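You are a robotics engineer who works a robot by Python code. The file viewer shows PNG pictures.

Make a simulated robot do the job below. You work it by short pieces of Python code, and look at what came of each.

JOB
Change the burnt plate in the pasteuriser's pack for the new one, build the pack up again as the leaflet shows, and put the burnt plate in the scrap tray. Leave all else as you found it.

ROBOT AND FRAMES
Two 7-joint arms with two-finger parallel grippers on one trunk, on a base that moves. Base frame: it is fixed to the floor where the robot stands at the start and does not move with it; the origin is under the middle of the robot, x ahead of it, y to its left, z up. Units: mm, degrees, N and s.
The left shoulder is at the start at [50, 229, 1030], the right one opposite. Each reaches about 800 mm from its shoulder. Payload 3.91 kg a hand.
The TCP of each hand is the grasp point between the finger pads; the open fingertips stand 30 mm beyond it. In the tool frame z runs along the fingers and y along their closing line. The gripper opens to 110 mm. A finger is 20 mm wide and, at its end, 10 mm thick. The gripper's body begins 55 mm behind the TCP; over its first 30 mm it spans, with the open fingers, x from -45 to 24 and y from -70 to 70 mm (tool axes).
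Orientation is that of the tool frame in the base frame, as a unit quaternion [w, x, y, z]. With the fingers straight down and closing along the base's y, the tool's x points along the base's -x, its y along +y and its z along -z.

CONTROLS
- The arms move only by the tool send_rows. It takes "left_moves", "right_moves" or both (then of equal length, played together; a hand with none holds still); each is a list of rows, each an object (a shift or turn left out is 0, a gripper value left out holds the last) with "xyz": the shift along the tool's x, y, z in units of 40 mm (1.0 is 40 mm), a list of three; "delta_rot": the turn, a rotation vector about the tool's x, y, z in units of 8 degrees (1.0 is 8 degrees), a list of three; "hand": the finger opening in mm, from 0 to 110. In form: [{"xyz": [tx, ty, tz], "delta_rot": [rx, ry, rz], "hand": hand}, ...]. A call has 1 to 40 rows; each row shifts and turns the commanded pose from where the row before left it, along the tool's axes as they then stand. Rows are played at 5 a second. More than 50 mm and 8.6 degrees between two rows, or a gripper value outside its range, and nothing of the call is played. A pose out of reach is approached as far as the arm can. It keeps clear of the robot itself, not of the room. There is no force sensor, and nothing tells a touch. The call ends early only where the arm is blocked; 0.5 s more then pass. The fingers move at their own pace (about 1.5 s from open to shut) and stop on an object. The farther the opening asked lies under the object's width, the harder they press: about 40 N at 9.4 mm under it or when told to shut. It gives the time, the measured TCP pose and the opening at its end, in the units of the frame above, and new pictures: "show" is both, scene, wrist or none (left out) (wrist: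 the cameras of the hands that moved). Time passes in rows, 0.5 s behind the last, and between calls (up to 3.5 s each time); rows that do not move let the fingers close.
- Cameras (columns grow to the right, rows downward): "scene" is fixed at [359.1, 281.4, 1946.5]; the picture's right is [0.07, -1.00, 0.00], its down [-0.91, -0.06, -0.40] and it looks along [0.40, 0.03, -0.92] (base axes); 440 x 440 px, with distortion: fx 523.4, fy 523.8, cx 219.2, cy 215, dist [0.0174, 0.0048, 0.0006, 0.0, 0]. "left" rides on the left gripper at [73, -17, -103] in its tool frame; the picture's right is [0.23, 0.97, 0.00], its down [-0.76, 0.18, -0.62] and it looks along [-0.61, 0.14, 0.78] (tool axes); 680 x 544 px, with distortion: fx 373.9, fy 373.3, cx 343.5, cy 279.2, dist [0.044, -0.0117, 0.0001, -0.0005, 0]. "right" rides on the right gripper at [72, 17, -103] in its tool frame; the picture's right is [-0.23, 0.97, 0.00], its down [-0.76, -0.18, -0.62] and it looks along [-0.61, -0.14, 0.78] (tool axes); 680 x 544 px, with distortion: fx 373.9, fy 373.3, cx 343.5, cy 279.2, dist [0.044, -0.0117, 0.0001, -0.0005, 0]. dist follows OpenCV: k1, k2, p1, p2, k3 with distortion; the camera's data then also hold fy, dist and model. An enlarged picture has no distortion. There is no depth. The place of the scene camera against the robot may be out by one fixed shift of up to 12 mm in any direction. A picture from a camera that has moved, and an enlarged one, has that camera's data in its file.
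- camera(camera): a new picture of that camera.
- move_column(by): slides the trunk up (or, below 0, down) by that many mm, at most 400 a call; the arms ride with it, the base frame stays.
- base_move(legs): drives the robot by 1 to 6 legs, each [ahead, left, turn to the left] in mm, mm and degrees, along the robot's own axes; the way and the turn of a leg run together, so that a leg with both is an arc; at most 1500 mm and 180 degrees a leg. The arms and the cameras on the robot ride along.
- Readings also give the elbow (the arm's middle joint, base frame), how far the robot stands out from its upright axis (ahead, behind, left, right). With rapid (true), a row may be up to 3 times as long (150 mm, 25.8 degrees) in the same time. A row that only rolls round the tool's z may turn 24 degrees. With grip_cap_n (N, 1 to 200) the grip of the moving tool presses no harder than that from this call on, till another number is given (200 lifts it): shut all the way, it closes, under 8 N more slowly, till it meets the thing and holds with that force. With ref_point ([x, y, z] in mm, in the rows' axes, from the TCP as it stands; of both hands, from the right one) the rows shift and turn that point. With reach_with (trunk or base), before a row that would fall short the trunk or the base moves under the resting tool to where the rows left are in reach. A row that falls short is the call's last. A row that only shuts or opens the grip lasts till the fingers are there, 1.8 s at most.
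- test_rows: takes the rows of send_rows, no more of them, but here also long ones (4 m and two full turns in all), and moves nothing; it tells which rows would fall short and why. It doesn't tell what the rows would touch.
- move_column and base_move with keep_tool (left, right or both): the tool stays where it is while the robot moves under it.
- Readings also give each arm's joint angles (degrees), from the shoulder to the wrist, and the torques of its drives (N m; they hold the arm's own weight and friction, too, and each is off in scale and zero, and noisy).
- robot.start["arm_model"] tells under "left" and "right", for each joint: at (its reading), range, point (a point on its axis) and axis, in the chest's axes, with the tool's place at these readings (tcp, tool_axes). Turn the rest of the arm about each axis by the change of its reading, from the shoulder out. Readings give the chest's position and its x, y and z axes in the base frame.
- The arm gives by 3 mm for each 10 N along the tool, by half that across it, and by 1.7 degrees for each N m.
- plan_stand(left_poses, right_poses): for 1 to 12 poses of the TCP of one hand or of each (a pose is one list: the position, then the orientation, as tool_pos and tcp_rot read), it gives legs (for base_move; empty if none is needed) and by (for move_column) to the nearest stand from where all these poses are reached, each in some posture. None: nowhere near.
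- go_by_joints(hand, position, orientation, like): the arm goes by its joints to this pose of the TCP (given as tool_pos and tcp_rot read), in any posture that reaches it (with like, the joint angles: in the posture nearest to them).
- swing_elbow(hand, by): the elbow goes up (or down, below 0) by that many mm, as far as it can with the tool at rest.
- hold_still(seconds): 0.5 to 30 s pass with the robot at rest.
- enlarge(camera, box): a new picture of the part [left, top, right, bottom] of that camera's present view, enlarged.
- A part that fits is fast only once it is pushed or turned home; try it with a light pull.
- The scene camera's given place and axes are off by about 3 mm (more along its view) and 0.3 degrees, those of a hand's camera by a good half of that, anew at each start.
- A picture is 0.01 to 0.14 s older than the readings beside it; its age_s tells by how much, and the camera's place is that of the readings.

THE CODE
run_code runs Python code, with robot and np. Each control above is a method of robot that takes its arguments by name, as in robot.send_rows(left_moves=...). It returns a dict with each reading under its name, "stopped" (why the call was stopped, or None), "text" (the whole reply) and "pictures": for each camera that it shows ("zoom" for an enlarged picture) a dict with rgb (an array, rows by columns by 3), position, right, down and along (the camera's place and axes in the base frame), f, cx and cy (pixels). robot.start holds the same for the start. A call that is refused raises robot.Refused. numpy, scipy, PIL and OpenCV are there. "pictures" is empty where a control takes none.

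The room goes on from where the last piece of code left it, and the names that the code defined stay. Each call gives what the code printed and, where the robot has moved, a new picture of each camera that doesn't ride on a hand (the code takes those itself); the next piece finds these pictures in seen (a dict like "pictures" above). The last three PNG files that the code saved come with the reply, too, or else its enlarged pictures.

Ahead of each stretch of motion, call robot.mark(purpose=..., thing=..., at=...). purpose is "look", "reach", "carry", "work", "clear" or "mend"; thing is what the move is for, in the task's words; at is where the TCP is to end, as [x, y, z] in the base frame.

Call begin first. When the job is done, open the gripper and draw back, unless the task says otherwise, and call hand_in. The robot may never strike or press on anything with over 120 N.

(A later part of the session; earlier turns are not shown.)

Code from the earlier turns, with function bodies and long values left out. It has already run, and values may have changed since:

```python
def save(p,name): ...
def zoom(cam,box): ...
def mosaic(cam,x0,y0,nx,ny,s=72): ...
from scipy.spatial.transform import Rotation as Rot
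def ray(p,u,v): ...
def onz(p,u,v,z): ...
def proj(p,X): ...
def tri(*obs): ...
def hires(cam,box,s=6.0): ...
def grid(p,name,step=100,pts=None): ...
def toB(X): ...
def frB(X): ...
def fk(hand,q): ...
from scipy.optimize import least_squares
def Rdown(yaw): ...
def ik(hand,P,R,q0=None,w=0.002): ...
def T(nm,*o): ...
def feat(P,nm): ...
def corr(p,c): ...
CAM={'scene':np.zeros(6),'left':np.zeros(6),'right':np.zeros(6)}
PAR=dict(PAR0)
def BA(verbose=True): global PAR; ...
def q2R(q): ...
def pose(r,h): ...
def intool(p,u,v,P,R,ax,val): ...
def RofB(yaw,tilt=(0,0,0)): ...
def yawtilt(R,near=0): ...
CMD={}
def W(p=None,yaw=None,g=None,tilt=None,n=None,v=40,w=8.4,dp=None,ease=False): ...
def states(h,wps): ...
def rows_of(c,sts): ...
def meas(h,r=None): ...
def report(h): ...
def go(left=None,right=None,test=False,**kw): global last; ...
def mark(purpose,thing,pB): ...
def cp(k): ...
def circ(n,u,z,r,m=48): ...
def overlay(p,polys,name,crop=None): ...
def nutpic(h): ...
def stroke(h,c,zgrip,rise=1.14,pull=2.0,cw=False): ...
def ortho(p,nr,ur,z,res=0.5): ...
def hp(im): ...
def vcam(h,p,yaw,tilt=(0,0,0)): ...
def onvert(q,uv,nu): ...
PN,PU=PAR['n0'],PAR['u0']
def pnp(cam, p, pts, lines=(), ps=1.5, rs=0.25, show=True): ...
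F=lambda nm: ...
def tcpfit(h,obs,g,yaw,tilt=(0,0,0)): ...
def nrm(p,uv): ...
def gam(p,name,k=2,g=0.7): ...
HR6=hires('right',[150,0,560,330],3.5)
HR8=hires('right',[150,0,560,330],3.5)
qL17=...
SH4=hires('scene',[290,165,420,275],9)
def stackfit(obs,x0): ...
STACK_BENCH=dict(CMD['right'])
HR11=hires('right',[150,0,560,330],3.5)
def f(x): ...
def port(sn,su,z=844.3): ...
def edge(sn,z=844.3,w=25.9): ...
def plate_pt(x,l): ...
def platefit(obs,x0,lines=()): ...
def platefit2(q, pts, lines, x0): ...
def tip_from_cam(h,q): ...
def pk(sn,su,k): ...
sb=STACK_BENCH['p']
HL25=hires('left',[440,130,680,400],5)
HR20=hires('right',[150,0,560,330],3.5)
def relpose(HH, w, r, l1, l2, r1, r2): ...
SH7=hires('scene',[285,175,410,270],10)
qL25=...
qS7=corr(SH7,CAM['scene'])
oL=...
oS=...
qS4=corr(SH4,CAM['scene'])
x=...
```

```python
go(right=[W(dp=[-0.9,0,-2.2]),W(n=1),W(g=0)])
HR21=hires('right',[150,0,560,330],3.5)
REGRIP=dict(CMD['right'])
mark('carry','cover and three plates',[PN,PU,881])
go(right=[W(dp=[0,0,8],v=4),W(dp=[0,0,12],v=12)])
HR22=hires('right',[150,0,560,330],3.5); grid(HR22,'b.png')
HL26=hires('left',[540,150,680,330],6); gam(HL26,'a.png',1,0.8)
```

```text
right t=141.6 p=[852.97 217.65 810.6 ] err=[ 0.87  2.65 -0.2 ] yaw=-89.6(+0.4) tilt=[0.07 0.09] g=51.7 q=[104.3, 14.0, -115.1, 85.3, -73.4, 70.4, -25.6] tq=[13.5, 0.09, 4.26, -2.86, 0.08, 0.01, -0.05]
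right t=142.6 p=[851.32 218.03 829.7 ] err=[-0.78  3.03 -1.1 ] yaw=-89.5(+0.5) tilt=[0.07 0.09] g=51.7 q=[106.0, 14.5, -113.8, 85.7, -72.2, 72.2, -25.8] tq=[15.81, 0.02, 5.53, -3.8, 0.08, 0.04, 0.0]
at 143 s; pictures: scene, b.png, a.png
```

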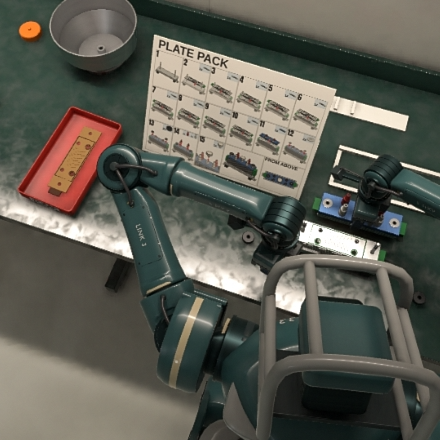

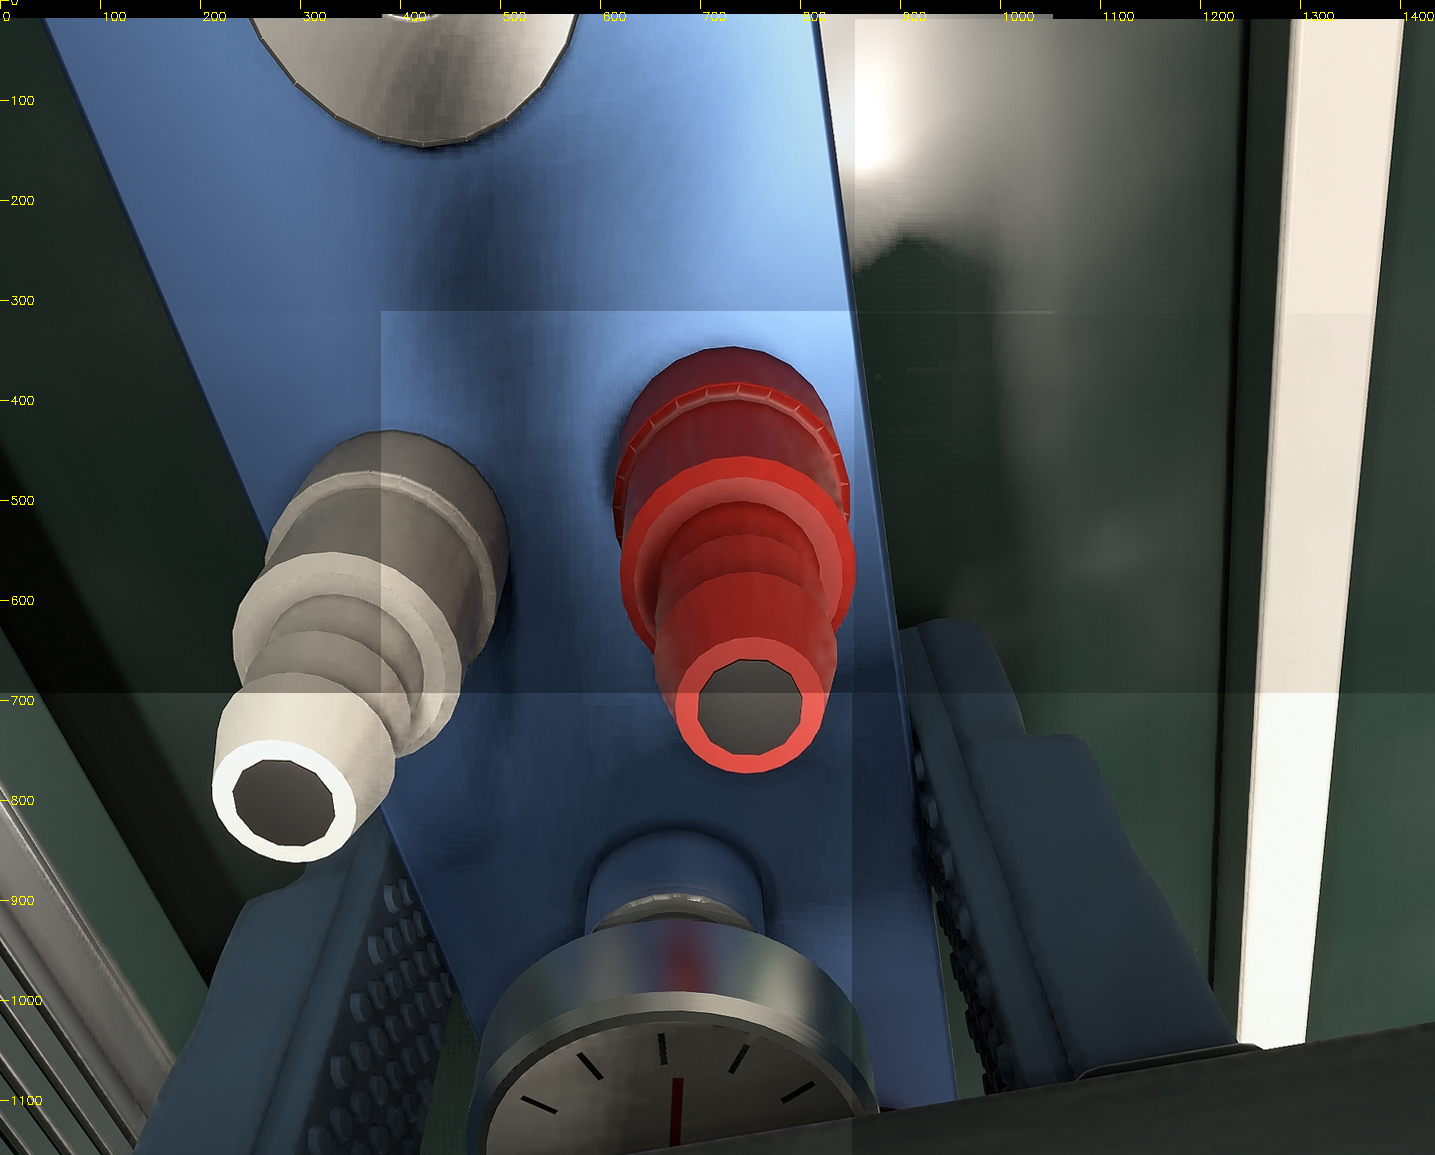

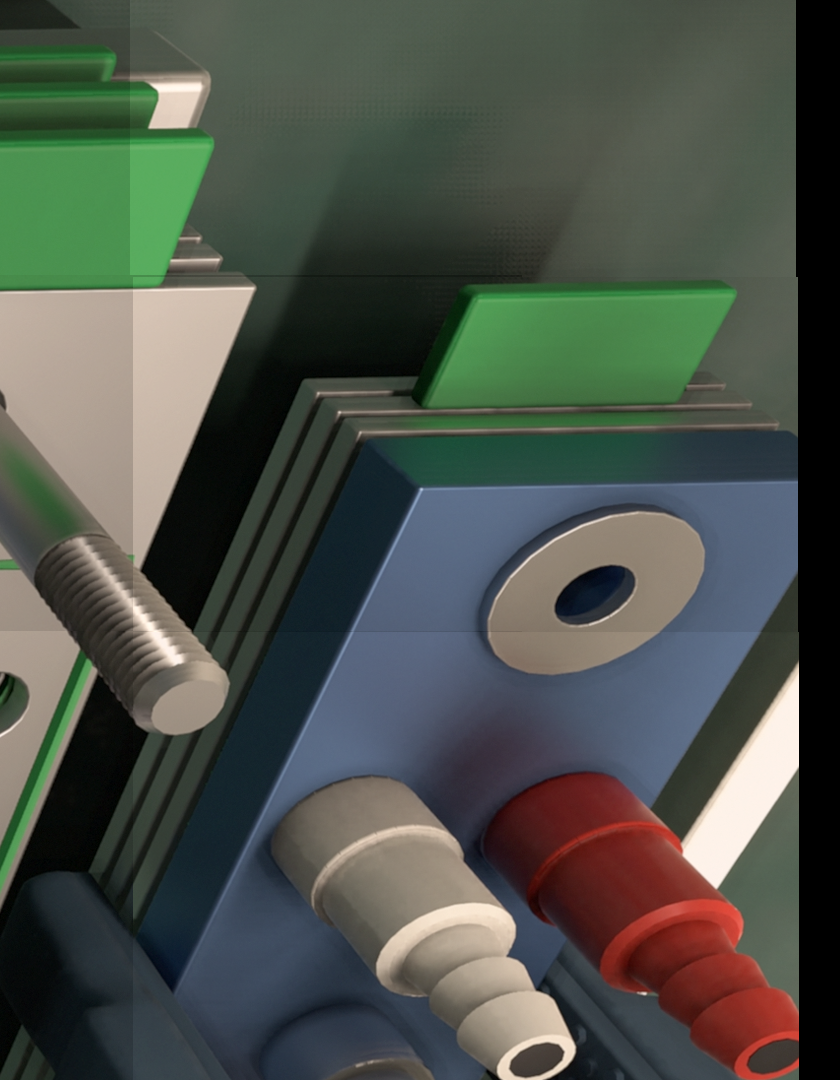

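```python
print('HR22',relpose(HR22,(284,803),(750,707),(46,30),(268,545),(817,30),(955,1080)))
go(right=[W([848,217,905],v=22),W([830,225,945],v=20),W([775,246,953],v=20),W([PN+1.0,PU+0.5,950],yaw=-90.35,v=11),W([PN+1.0,PU+0.5,939],v=6),W(n=1)])
HL27=hires('left',[440,130,680,400],5); grid(HL27,'a.png')
SH8=hires('scene',[285,175,410,270],10); grid(SH8,'b.png')
```

```text
HR22 (array([753.85, 255.47, 847.12]), np.float64(-89.85289075717918), array([ 0.1 ,  0.01, -0.  ]))
right t=145.9 p=[756.46 256.72 937.9 ] err=[ 1.39  2.96 -1.1 ] yaw=-89.9(+0.4) tilt=[ 0.09 -0.07] g=51.7 q=[120.0, 14.0, -105.2, 100.7, -62.3, 78.4, -10.4] tq=[12.96, 1.47, 5.44, -4.77, -0.07, -0.11, 0.02]
at 146 s; pictures: scene, a.png, b.png
```

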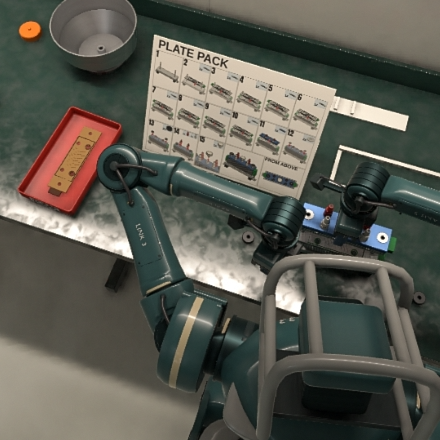

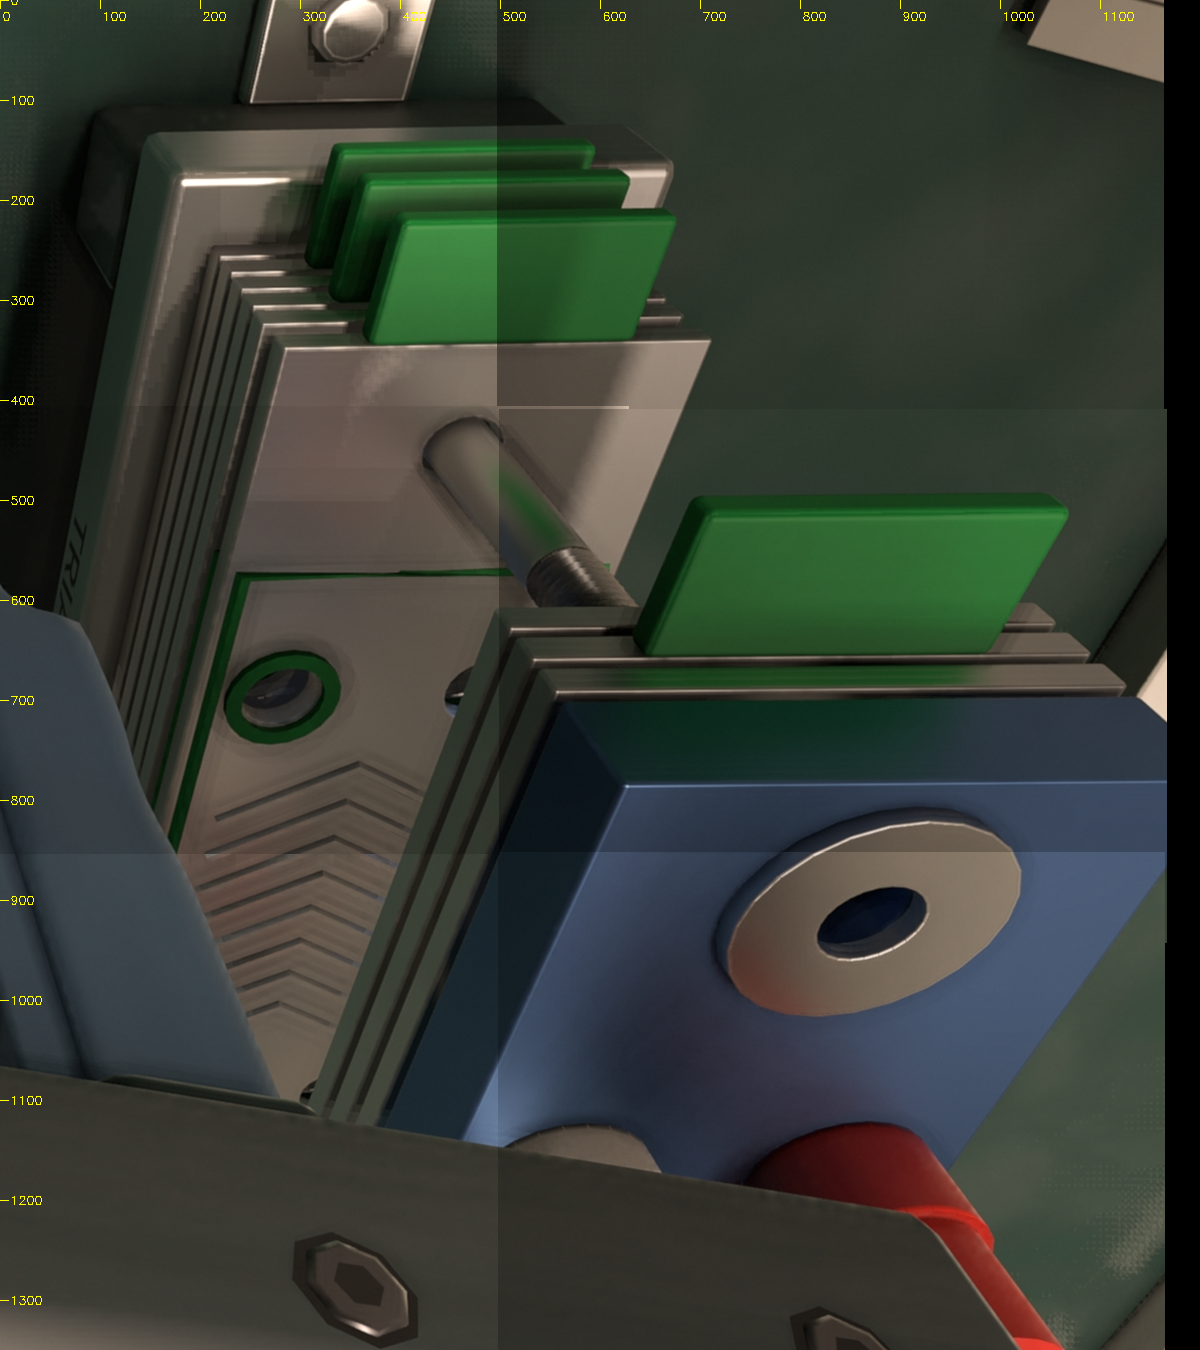

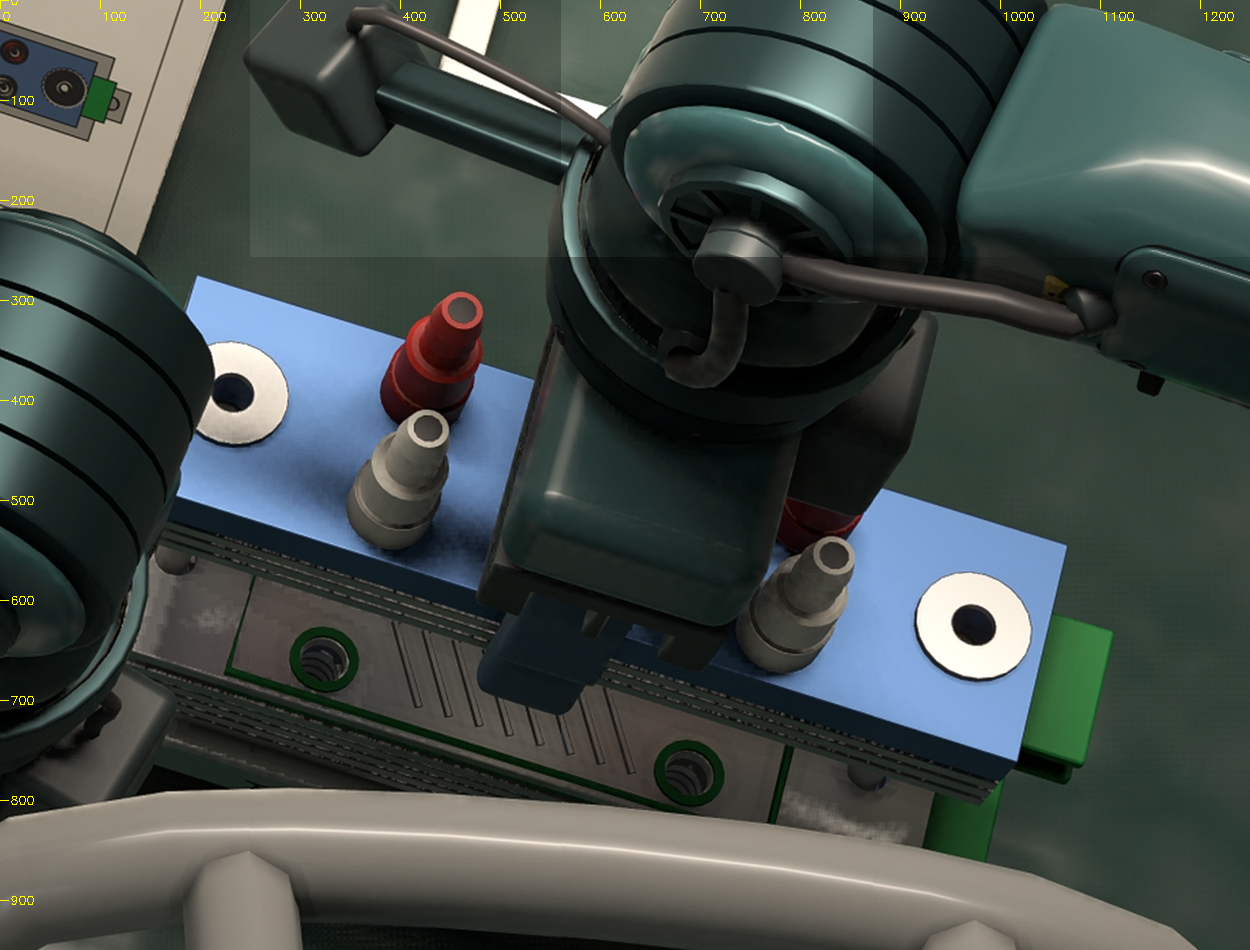

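```python
qL27=pnp('left',HL27,[(F('base_NL'),(182,178)),(F('base_FL'),(667,166)),(pk(-1,1,1),(220,258)),(pk(-1,1,3),(242,292)),(pk(-1,1,5),(265,325)),(pk(1,1,5),(682,317)),(F('leaf'),(1029,44)),(np.array([754.4-14,252.47+42,845.9]),(282,697))],ps=2.5)
qS8=corr(SH8,CAM['scene'])
# plate 7's corners (its top is the reference height), cover corners, nipples
dzc=PAR['zc']-849.2; dzp=PAR['zp']-849.2
oL=[(qL27,(94.8,25.8,0),(513,631)),(qL27,(94.8,-25.8,0),(1054,625)),(qL27,(94.8,25.5,dzc),(627,787)),(qL27,(94.8,25.8,10),(557,694)),(qL27,(94.8,-25.8,10),(1125,688))]
oS=[(qS8,(94.8,-25.5,dzc),(197,276)),(qS8,(-94.8,-25.5,dzc),(1067,545)),(qS8,(-94.8,25.5,dzc),(1018,761)),(qS8,(41.93,14,dzp),(428,428)),(qS8,(41.93,-14,dzp),(462,310)),(qS8,(-41.93,14,dzp),(834,555))]
x=platefit(oL+oS,[PN,PU,906,90]); print(x[:2]-[PN,PU],x[3]-90)
zw=x[2]+dzc+1.6
print('washers',toB(onz(qS8,233,392,zw))-plate_pt(x,(80,0,0)),toB(onz(qS8,974,625,zw))-plate_pt(x,(-80,0,0)),toB(onz(qL27,872,923,zw))-plate_pt(x,(80,0,0)))
print('washer hole',np.linalg.norm(onz(qS8,952,625,zw)-onz(qS8,996,625,zw)))
```

```text
pnp left [ 0.93  0.39 -1.86 -0.19 -0.25  0.13] res [ 1.   2.7 -0.8  4.4 -1.  -1.4 -0.4 -2.6  0.6 -0.6  2.3 -0.9 -0.5 -0.7
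 -1.   1.1]
plate n,u,ztop,yaw [755.93 253.66 906.38  89.4 ] [-0.5 -0.2 -0.6  1.3  0.3 -0.2  0.2 -0.6 -2.1  1.   0.4 -3.   0.2 -0.4
 -2.  -0.7 -0.3 -1.3  0.3 -1.3 -1.7 -1.1]
[1.86 0.4 ] -0.6039921688780225
washers [ 0.25  0.12 25.  ] [ 0.37  0.11 25.  ] [ 1.15 -0.23 25.  ]
washer hole 9.17909179199809
at 146 s; pictures: none, as the robot has not moved
```

```python
go(right=[W(dp=[-1.8,-0.4,-3.5],yaw=CMD['right']['yaw']+0.55,n=2)])
HL28=hires('left',[440,130,680,400],5); grid(HL28,'a.png')
SH9=hires('scene',[285,175,410,270],10); grid(SH9,'b.png')
```

```text
right t=146.7 p=[755.08 255.3  935.  ] err=[ 1.81  1.95 -0.5 ] yaw=-89.5(+0.3) tilt=[0.16 0.02] g=51.7 q=[119.7, 14.3, -105.3, 101.3, -62.7, 78.1, -10.6] tq=[13.06, 0.95, 5.35, -5.26, 0.07, -0.02, 0.01]
at 147 s; pictures: scene, a.png, b.png
```

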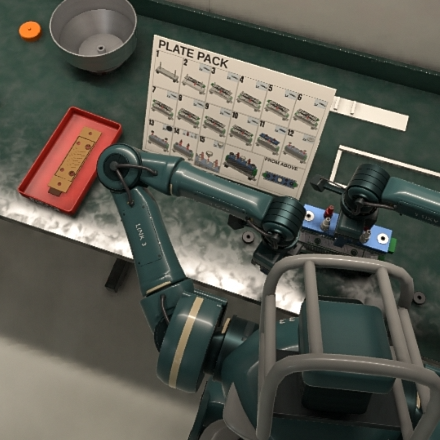

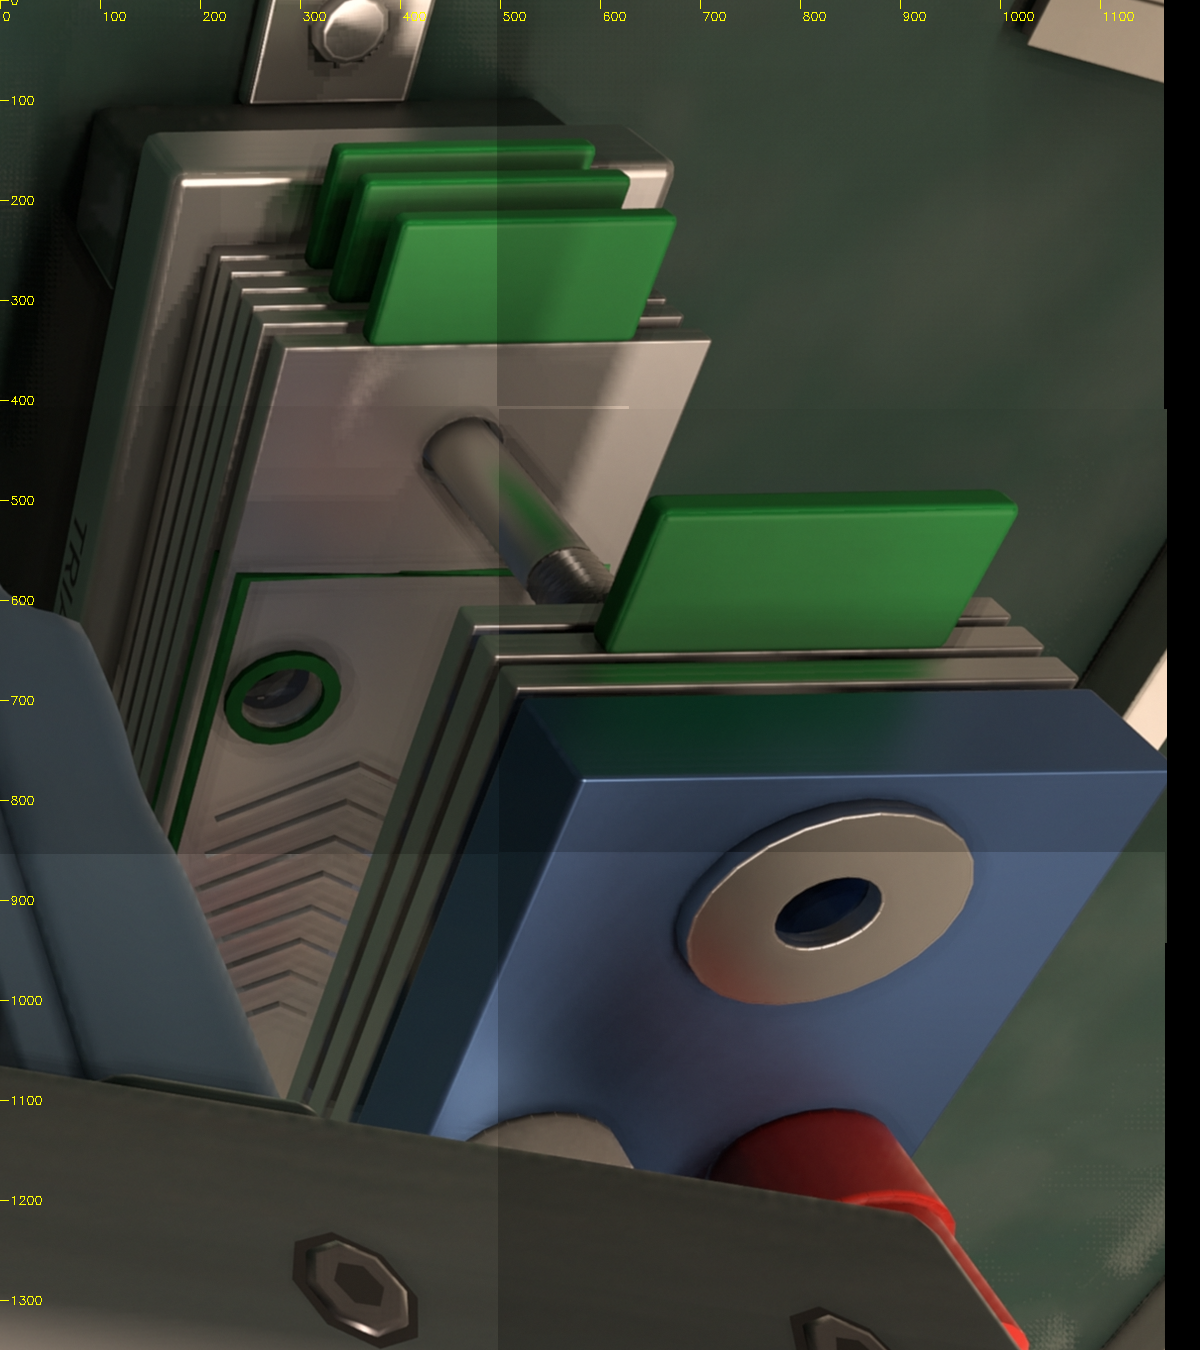

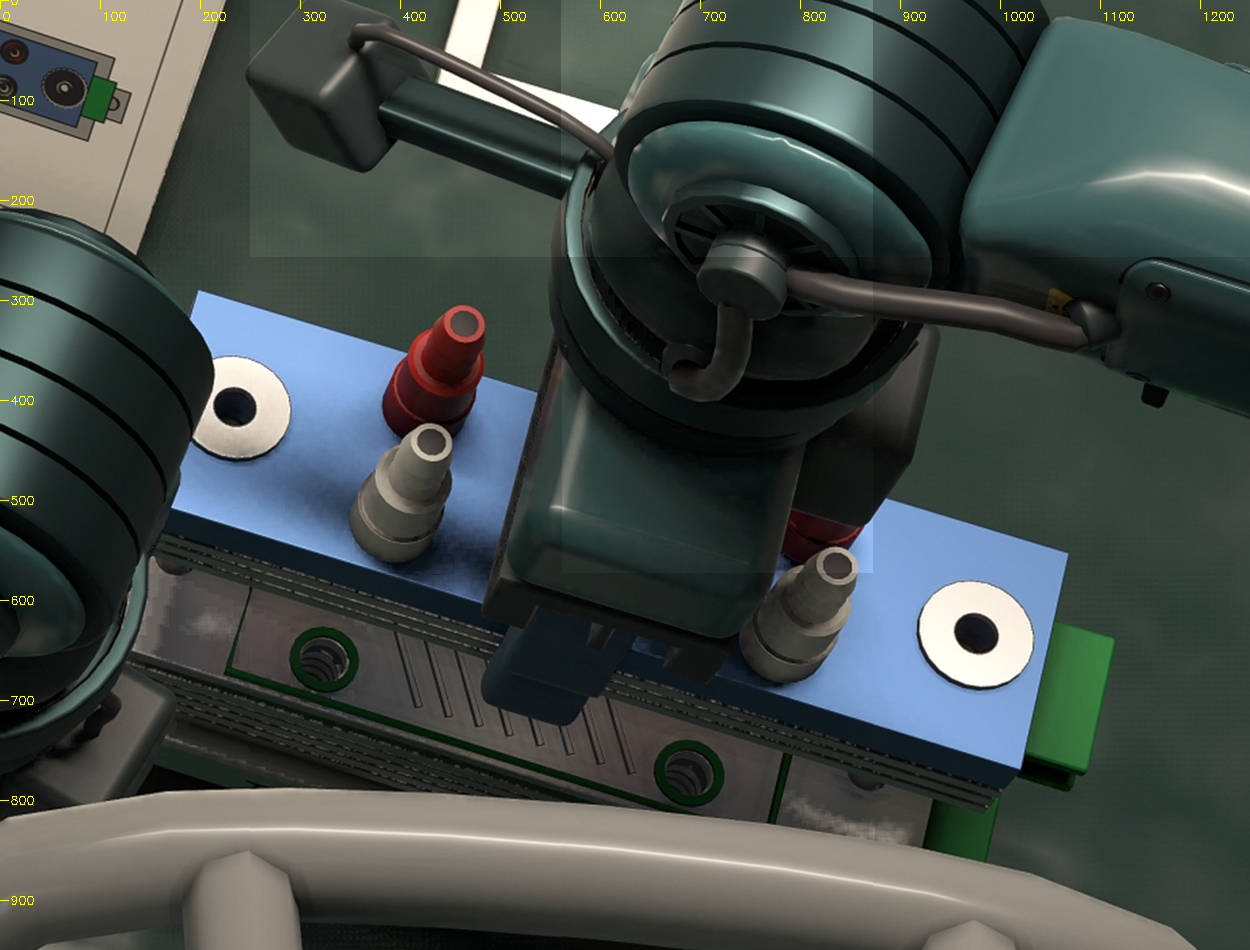

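```python
def same(q,p):
    d=dict(p); d.update({k:q[k] for k in ('position','right','down','along')}); return d
qL28=same(qL27,HL28); qS9=corr(SH9,CAM['scene'])
oL=[(qL28,(94.8,25.8,0),(475,629)),(qL28,(94.8,-25.8,0),(1009,620)),(qL28,(94.8,25.5,dzc),(583,781)),(qL28,(94.8,25.8,10),(519,691)),(qL28,(94.8,-25.8,10),(1077,681))]
oS=[(qS9,(94.8,-25.5,dzc),(198,290)),(qS9,(-94.8,-25.5,dzc),(1068,553)),(qS9,(-94.8,25.5,dzc),(1020,769)),(qS9,(41.93,14,dzp),(431,442)),(qS9,(41.93,-14,dzp),(464,324)),(qS9,(-41.93,14,dzp),(837,565))]
x=platefit(oL+oS,[PN,PU,906,90]); print(x[:2]-[PN,PU],x[3]-90)
```

```text
plate n,u,ztop,yaw [754.75 252.25 903.65  89.89] [ 0.3 -0.3 -0.1  0.5  0.9  0.5 -1.4 -0.9 -1.7  0.9  0.4 -2.1  0.6 -0.3
 -0.4 -0.2 -0.4 -1.2 -0.  -1.5 -1.6 -0.2]
[ 0.68 -1.01] -0.11098751500855997
at 147 s; pictures: none, as the robot has not moved
```

```python
go(right=[W(dp=[-0.6,0.9,-1.5]),W(dp=[0,0,-8],v=2.7)])
HL29=hires('left',[440,130,680,400],5); grid(HL29,'a.png')
```

```text
right t=147.8 p=[753.46 256.31 925.7 ] err=[ 0.79  2.06 -0.3 ] yaw=-89.6(+0.2) tilt=[ 0.18 -0.14] g=51.7 q=[119.9, 13.9, -106.6, 102.0, -62.9, 76.4, -10.2] tq=[12.67, 0.96, 5.45, -3.63, 0.55, 0.05, -0.09]
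at 148 s; pictures: scene, a.png
```

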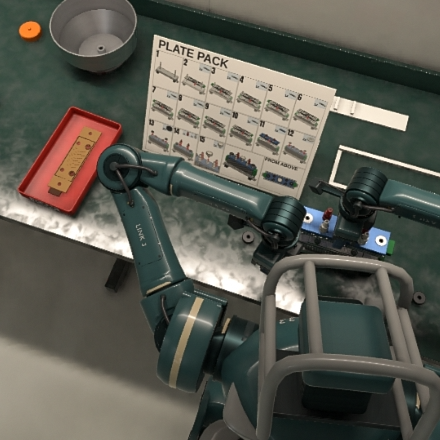

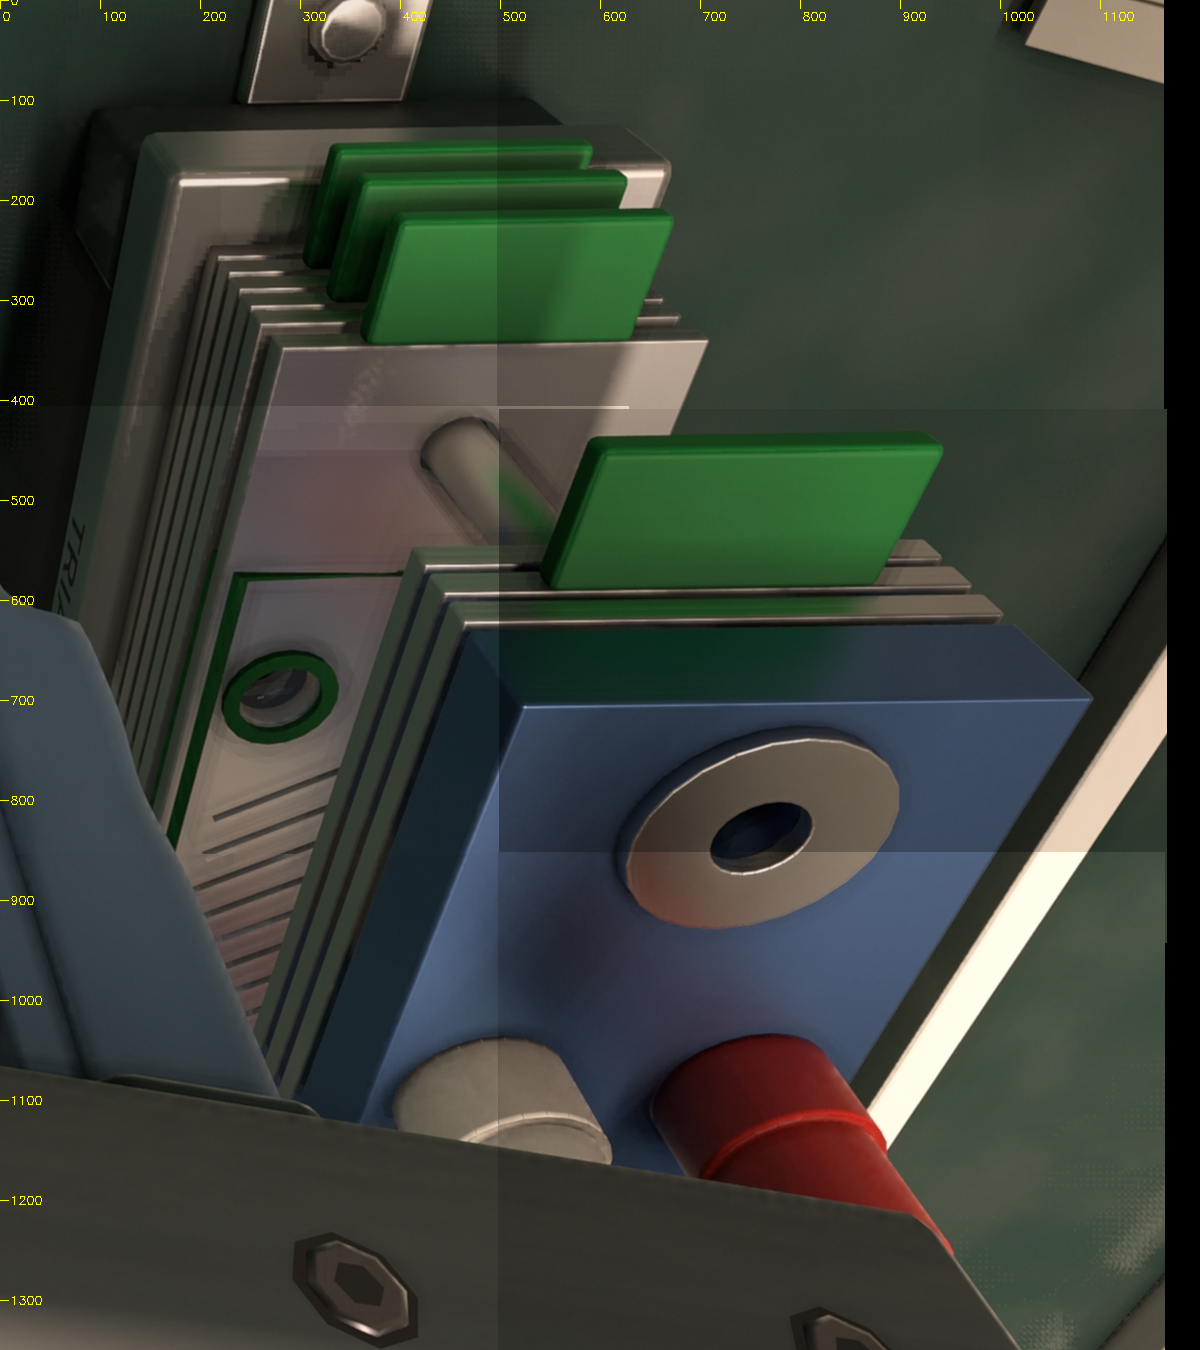

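```python
q=same(qL27,HL29); sh=np.array([2.5,0])
x=platefit([(q,(94.8,25.8,0),np.array((426,567))+sh),(q,(94.8,-25.8,0),np.array((941,558))+sh),(q,(94.8,25.5,dzc),np.array((524,708))+sh),(q,(94.8,-25.5,dzc),np.array((1092,698))+sh),(q,(94.8,25.8,10),np.array((466,625))+sh)],[PN,PU,895,90]); print(plate_pt(x,(80,0,0))-F('rod_L'))
go(right=[W(dp=[0.4,0,-18],v=4.5)])
HL30=hires('left',[440,130,680,400],5); grid(HL30,'a.png')
SH10=hires('scene',[285,175,410,270],10); grid(SH10,'b.png')
```

```text
plate n,u,ztop,yaw [753.6  253.56 894.58  90.11] [-0.1  0.6  1.2 -0.2  1.4  0.2 -1.   0.2 -1.4 -0.8]
[-0.59  0.28 -1.93]
right t=149.0 p=[753.21 257.6  909.5 ] err=[0.15 3.34 1.5 ] yaw=-89.6(+0.2) tilt=[ 0.09 -0.07] g=51.7 q=[118.4, 13.5, -107.8, 102.7, -64.7, 74.8, -9.4] tq=[10.22, 0.08, 4.12, -2.47, 0.45, -0.13, -0.12]
at 149 s; pictures: scene, a.png, b.png
```

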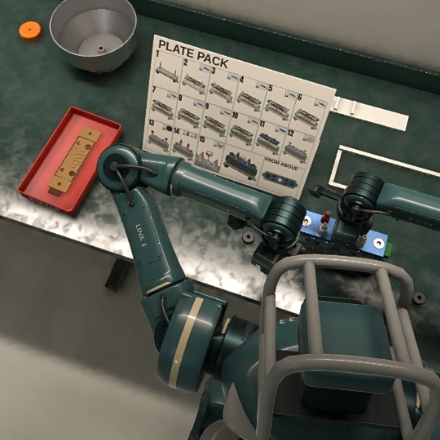

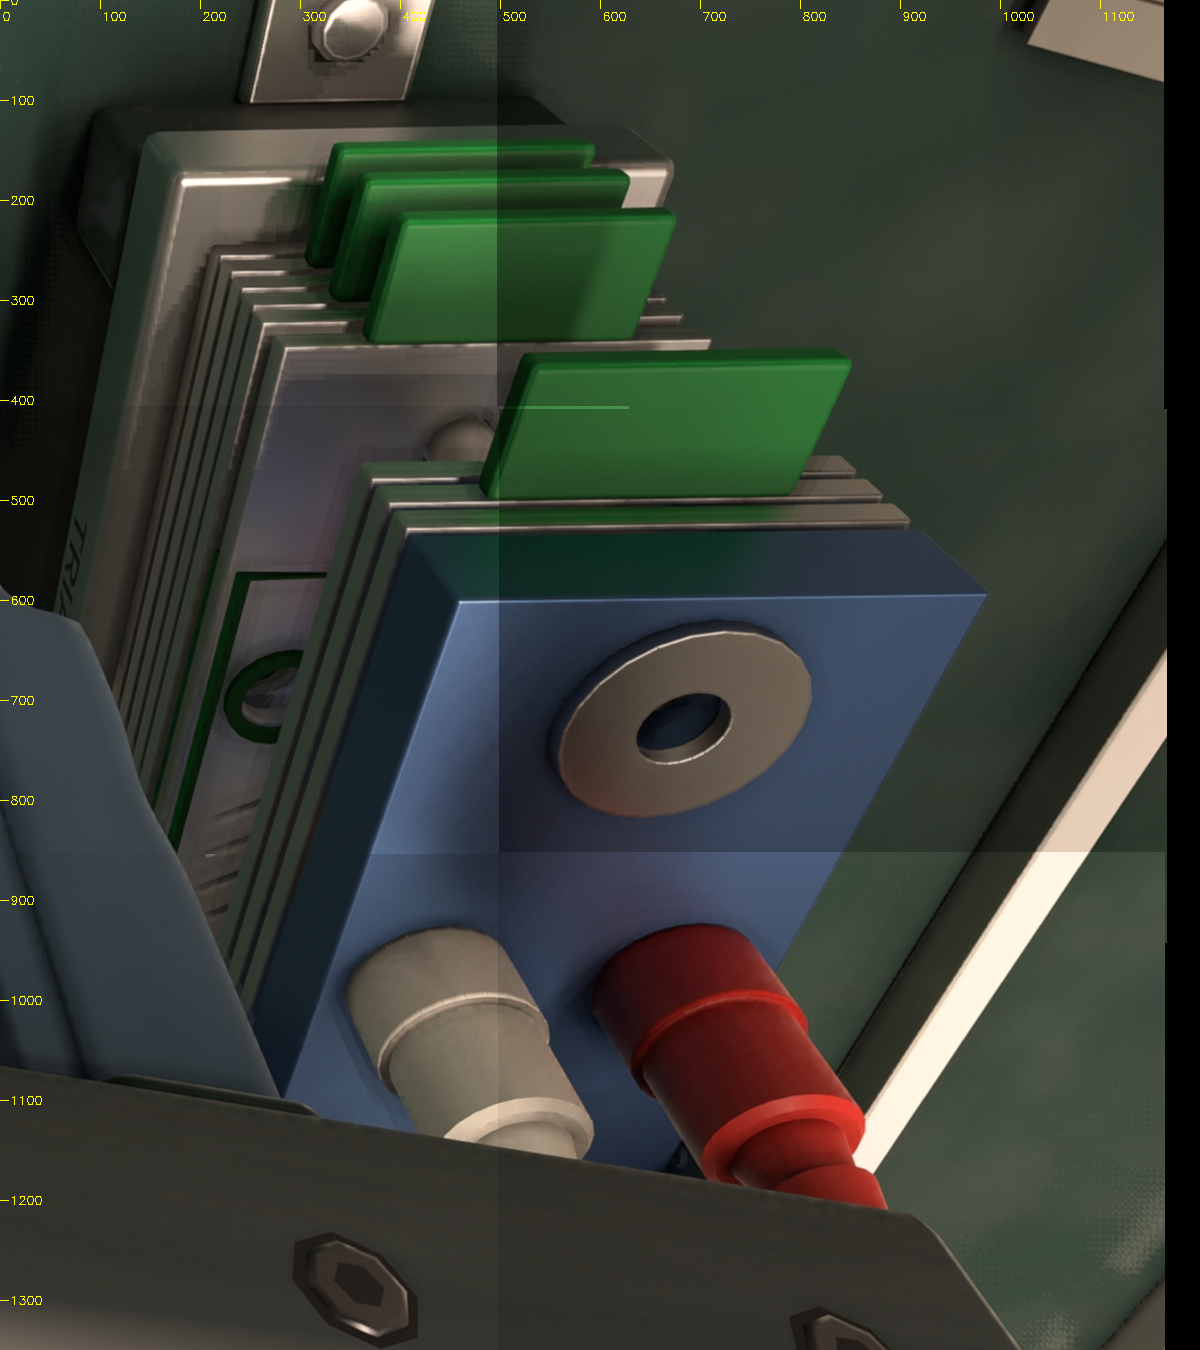

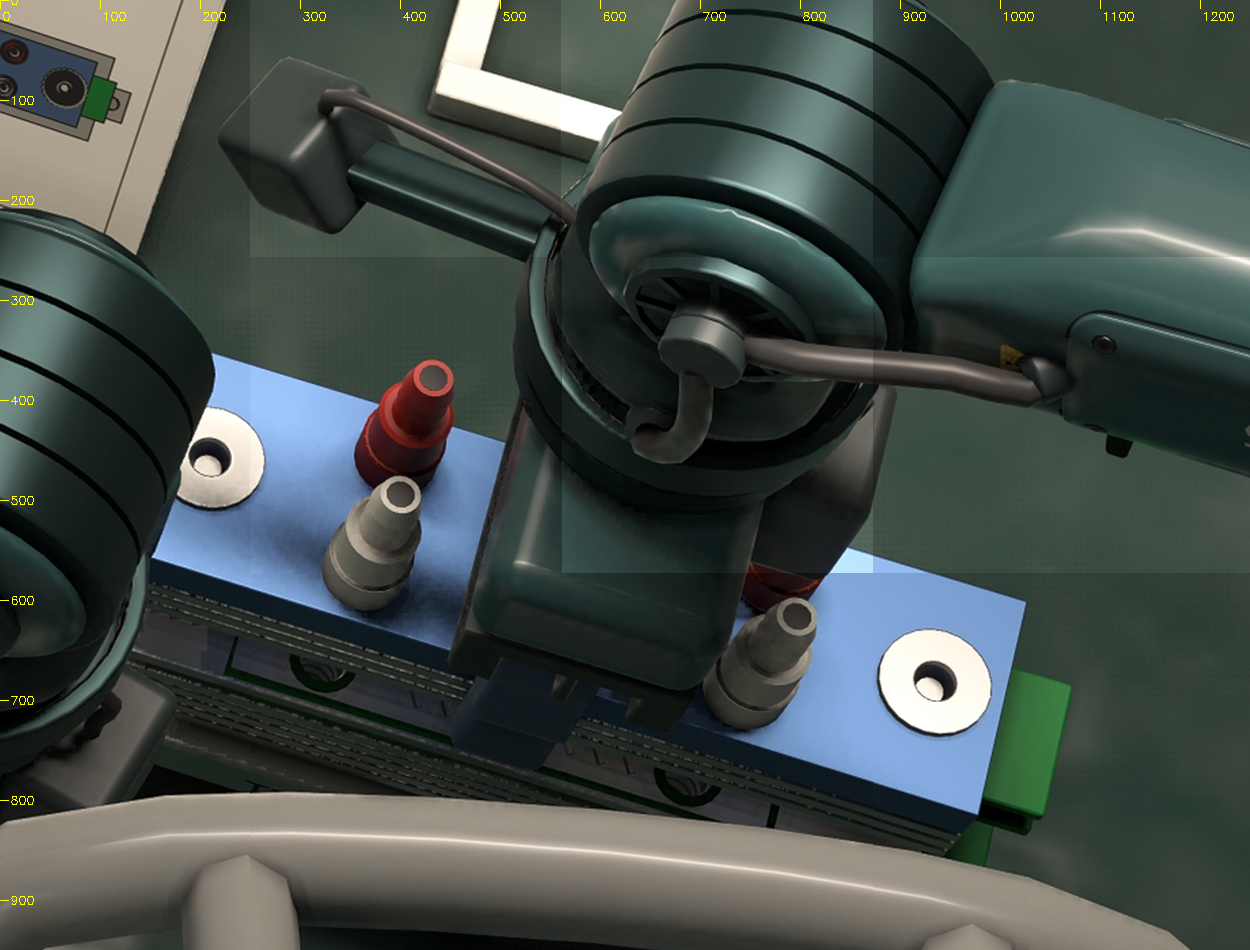

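```python
q=same(qL27,HL30); qS=corr(SH10,CAM['scene'])
oL=[(q,(94.8,25.8,0),(373,480)),(q,(94.8,-25.8,0),(855,471)),(q,(94.8,25.5,dzc),(460,602)),(q,(94.8,-25.5,dzc),(987,594)),(q,(94.8,25.8,10),(409,530))]
oS=[(qS,(-94.8,-25.5,dzc),(1026,602)),(qS,(-94.8,25.5,dzc),(977,815)),(qS,(41.93,14,dzp),(400,495)),(qS,(41.93,-14,dzp),(433,378)),(qS,(-41.93,14,dzp),(796,617))]
x=platefit(oL+oS,[PN,PU,880,90]); print(x[:2]-[PN,PU],x[3]-90)
zw=x[2]+dzc+1.6
print(zw,'washers vs rods',toB(onz(qS,210,458,zw))-F('rod_L'),toB(onz(qS,935,681,zw))-F('rod_R'),toB(onz(q,684,728,zw))-F('rod_L'))
```

```text
plate n,u,ztop,yaw [753.6  253.48 877.47  89.78] [ 1.2  0.1  0.   1.9  1.1 -0.1 -3.   0.6 -0.9 -0.6 -0.8  0.1 -1.  -0.7
 -0.5 -1.9 -0.3 -1.  -1.2 -1.4]
[-0.47  0.23] -0.21792244034926966
902.4648666312225 washers vs rods [-0.01  0.19  5.95] [-0.22  0.28  5.95] [ 0.9  -0.01  5.95]
at 149 s; pictures: none, as the robot has not moved
```

```python
go(right=[W(dp=[0.2,-0.2,-12],v=3)])
HL31=hires('left',[440,130,680,400],5); grid(HL31,'a.png')
SH11=hires('scene',[285,175,410,270],10); grid(SH11,'b.png')
```

```text
right t=150.5 p=[753.19 256.14 894.4 ] err=[-0.07  2.08 -1.6 ] yaw=-89.9(-0.1) tilt=[ 0.18 -0.14] g=51.7 q=[117.1, 13.4, -108.9, 103.3, -66.2, 73.2, -8.5] tq=[12.72, 1.01, 5.25, -2.38, 0.55, 0.16, -0.21]
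at 150 s; pictures: scene, a.png, b.png
```

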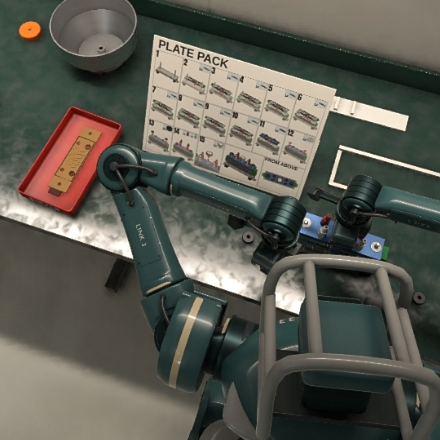

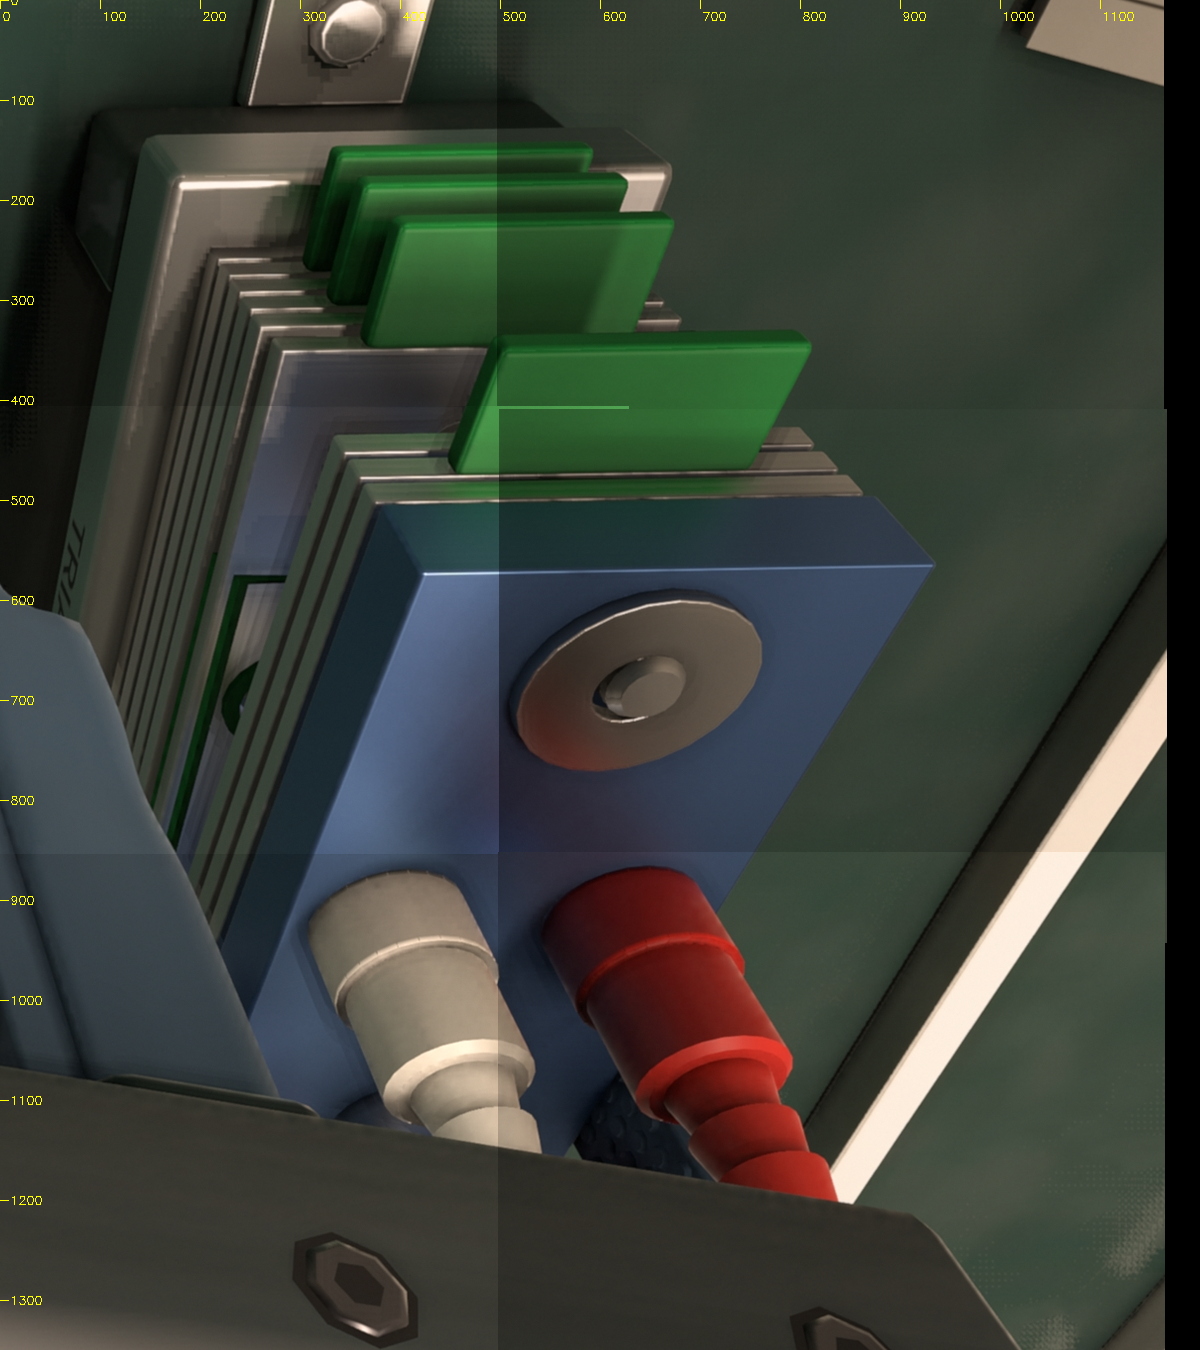

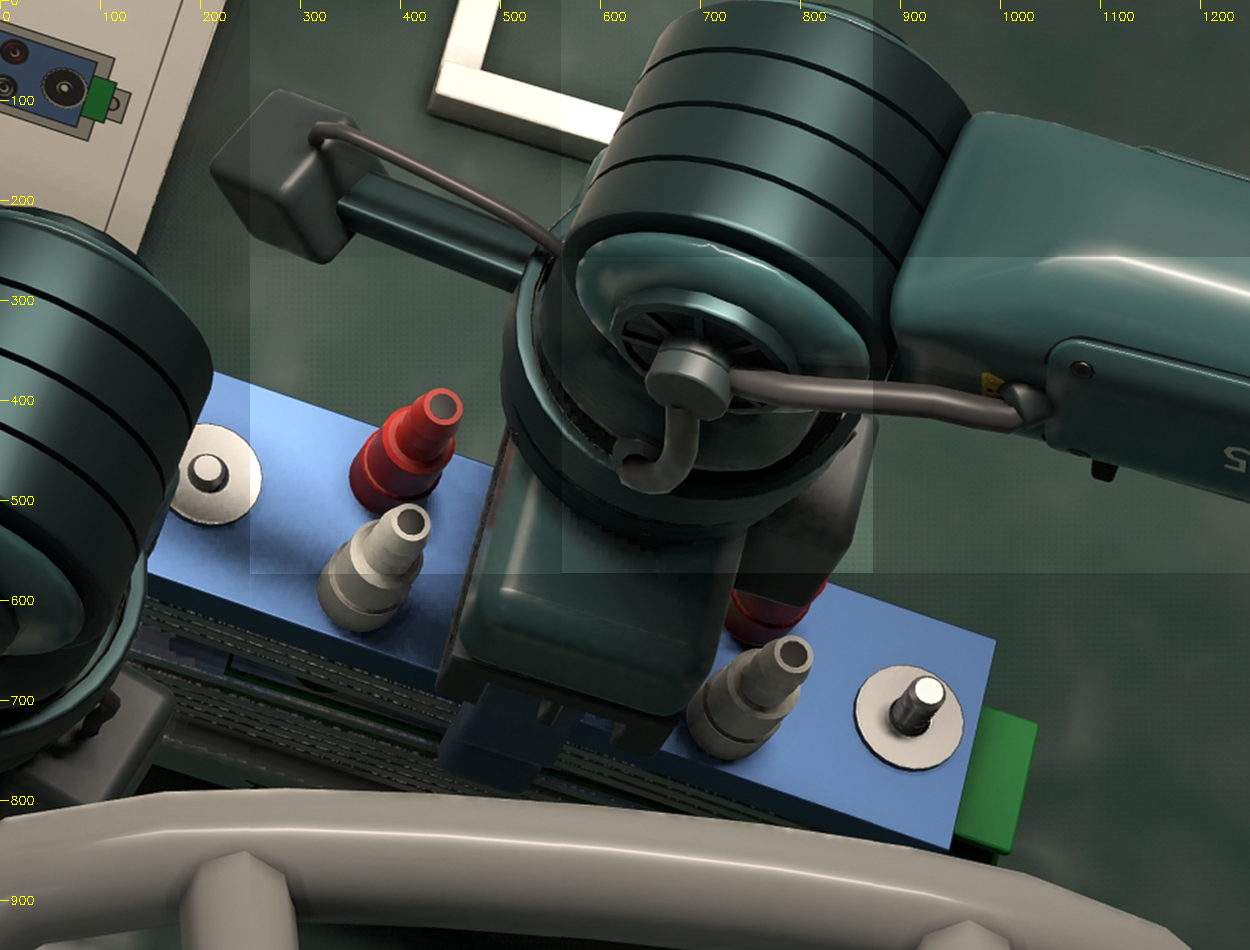

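```python
print('shank step z',onvert(qL25,np.array((562,570)),F('rod_L')[:2]))
def bodyfit(obs,x0):
    def X(x,l): return x[:3]+Rot.from_euler('zyx',[x[3],x[4],x[5]],degrees=True).as_matrix()@np.array(l,float)
    f=lambda x: np.concatenate([proj(q,frB(X(x,l)))[0]-uv for q,l,uv in obs])
    s=least_squares(f,x0); print('body',s.x,s.fun.round(1)); return s.x,(lambda l:X(s.x,l))
q=same(qL27,HL31); qS=corr(SH11,CAM['scene']); sh=np.array([2,-3])
oL=[(q,(94.8,25.5,dzc),np.array((424,574))+sh),(q,(94.8,-25.5,dzc),np.array((934,565))+sh)]
oS=[(qS,(-94.8,-25.5,dzc),(996,640)),(qS,(-94.8,25.5,dzc),(949,849)),(qS,(41.93,14,dzp),(410,522)),(qS,(41.93,-14,dzp),(442,407)),(qS,(-41.93,14,dzp),(793,654))]
x,Xf=bodyfit(oL+oS,[PN,PU,862,90,0,0])
for l in ((80,0,-3.7),(80,0,dzc),(-80,0,-3.7),(-80,0,dzc)): print(l,Xf(l)-[PN,PU+l[0],0])
HR23=hires('right',[150,0,560,330],3.5); grid(HR23,'b.png')
Z=hires('left',[470,170,640,300],7); gam(Z,'a.png',1,0.75)
```

```text
shank step z (np.float64(873.55), np.float64(0.2))
body [753.79 254.73 862.4   90.01  -0.21   4.81] [ 1.3 -0.2 -1.7  1.1 -0.  -0.9 -1.1 -0.5 -0.2  0.3  0.2 -0.5 -1.   0.1]
(80, 0, -3.7) [ -0.28   1.5  865.42]
(80, 0, np.float64(23.399854123845103)) [ -0.38  -0.77 892.42]
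(-80, 0, -3.7) [ -0.25   2.07 852.01]
(-80, 0, np.float64(23.399854123845103)) [ -0.35  -0.21 879.01]
at 150 s; pictures: b.png, a.png
```

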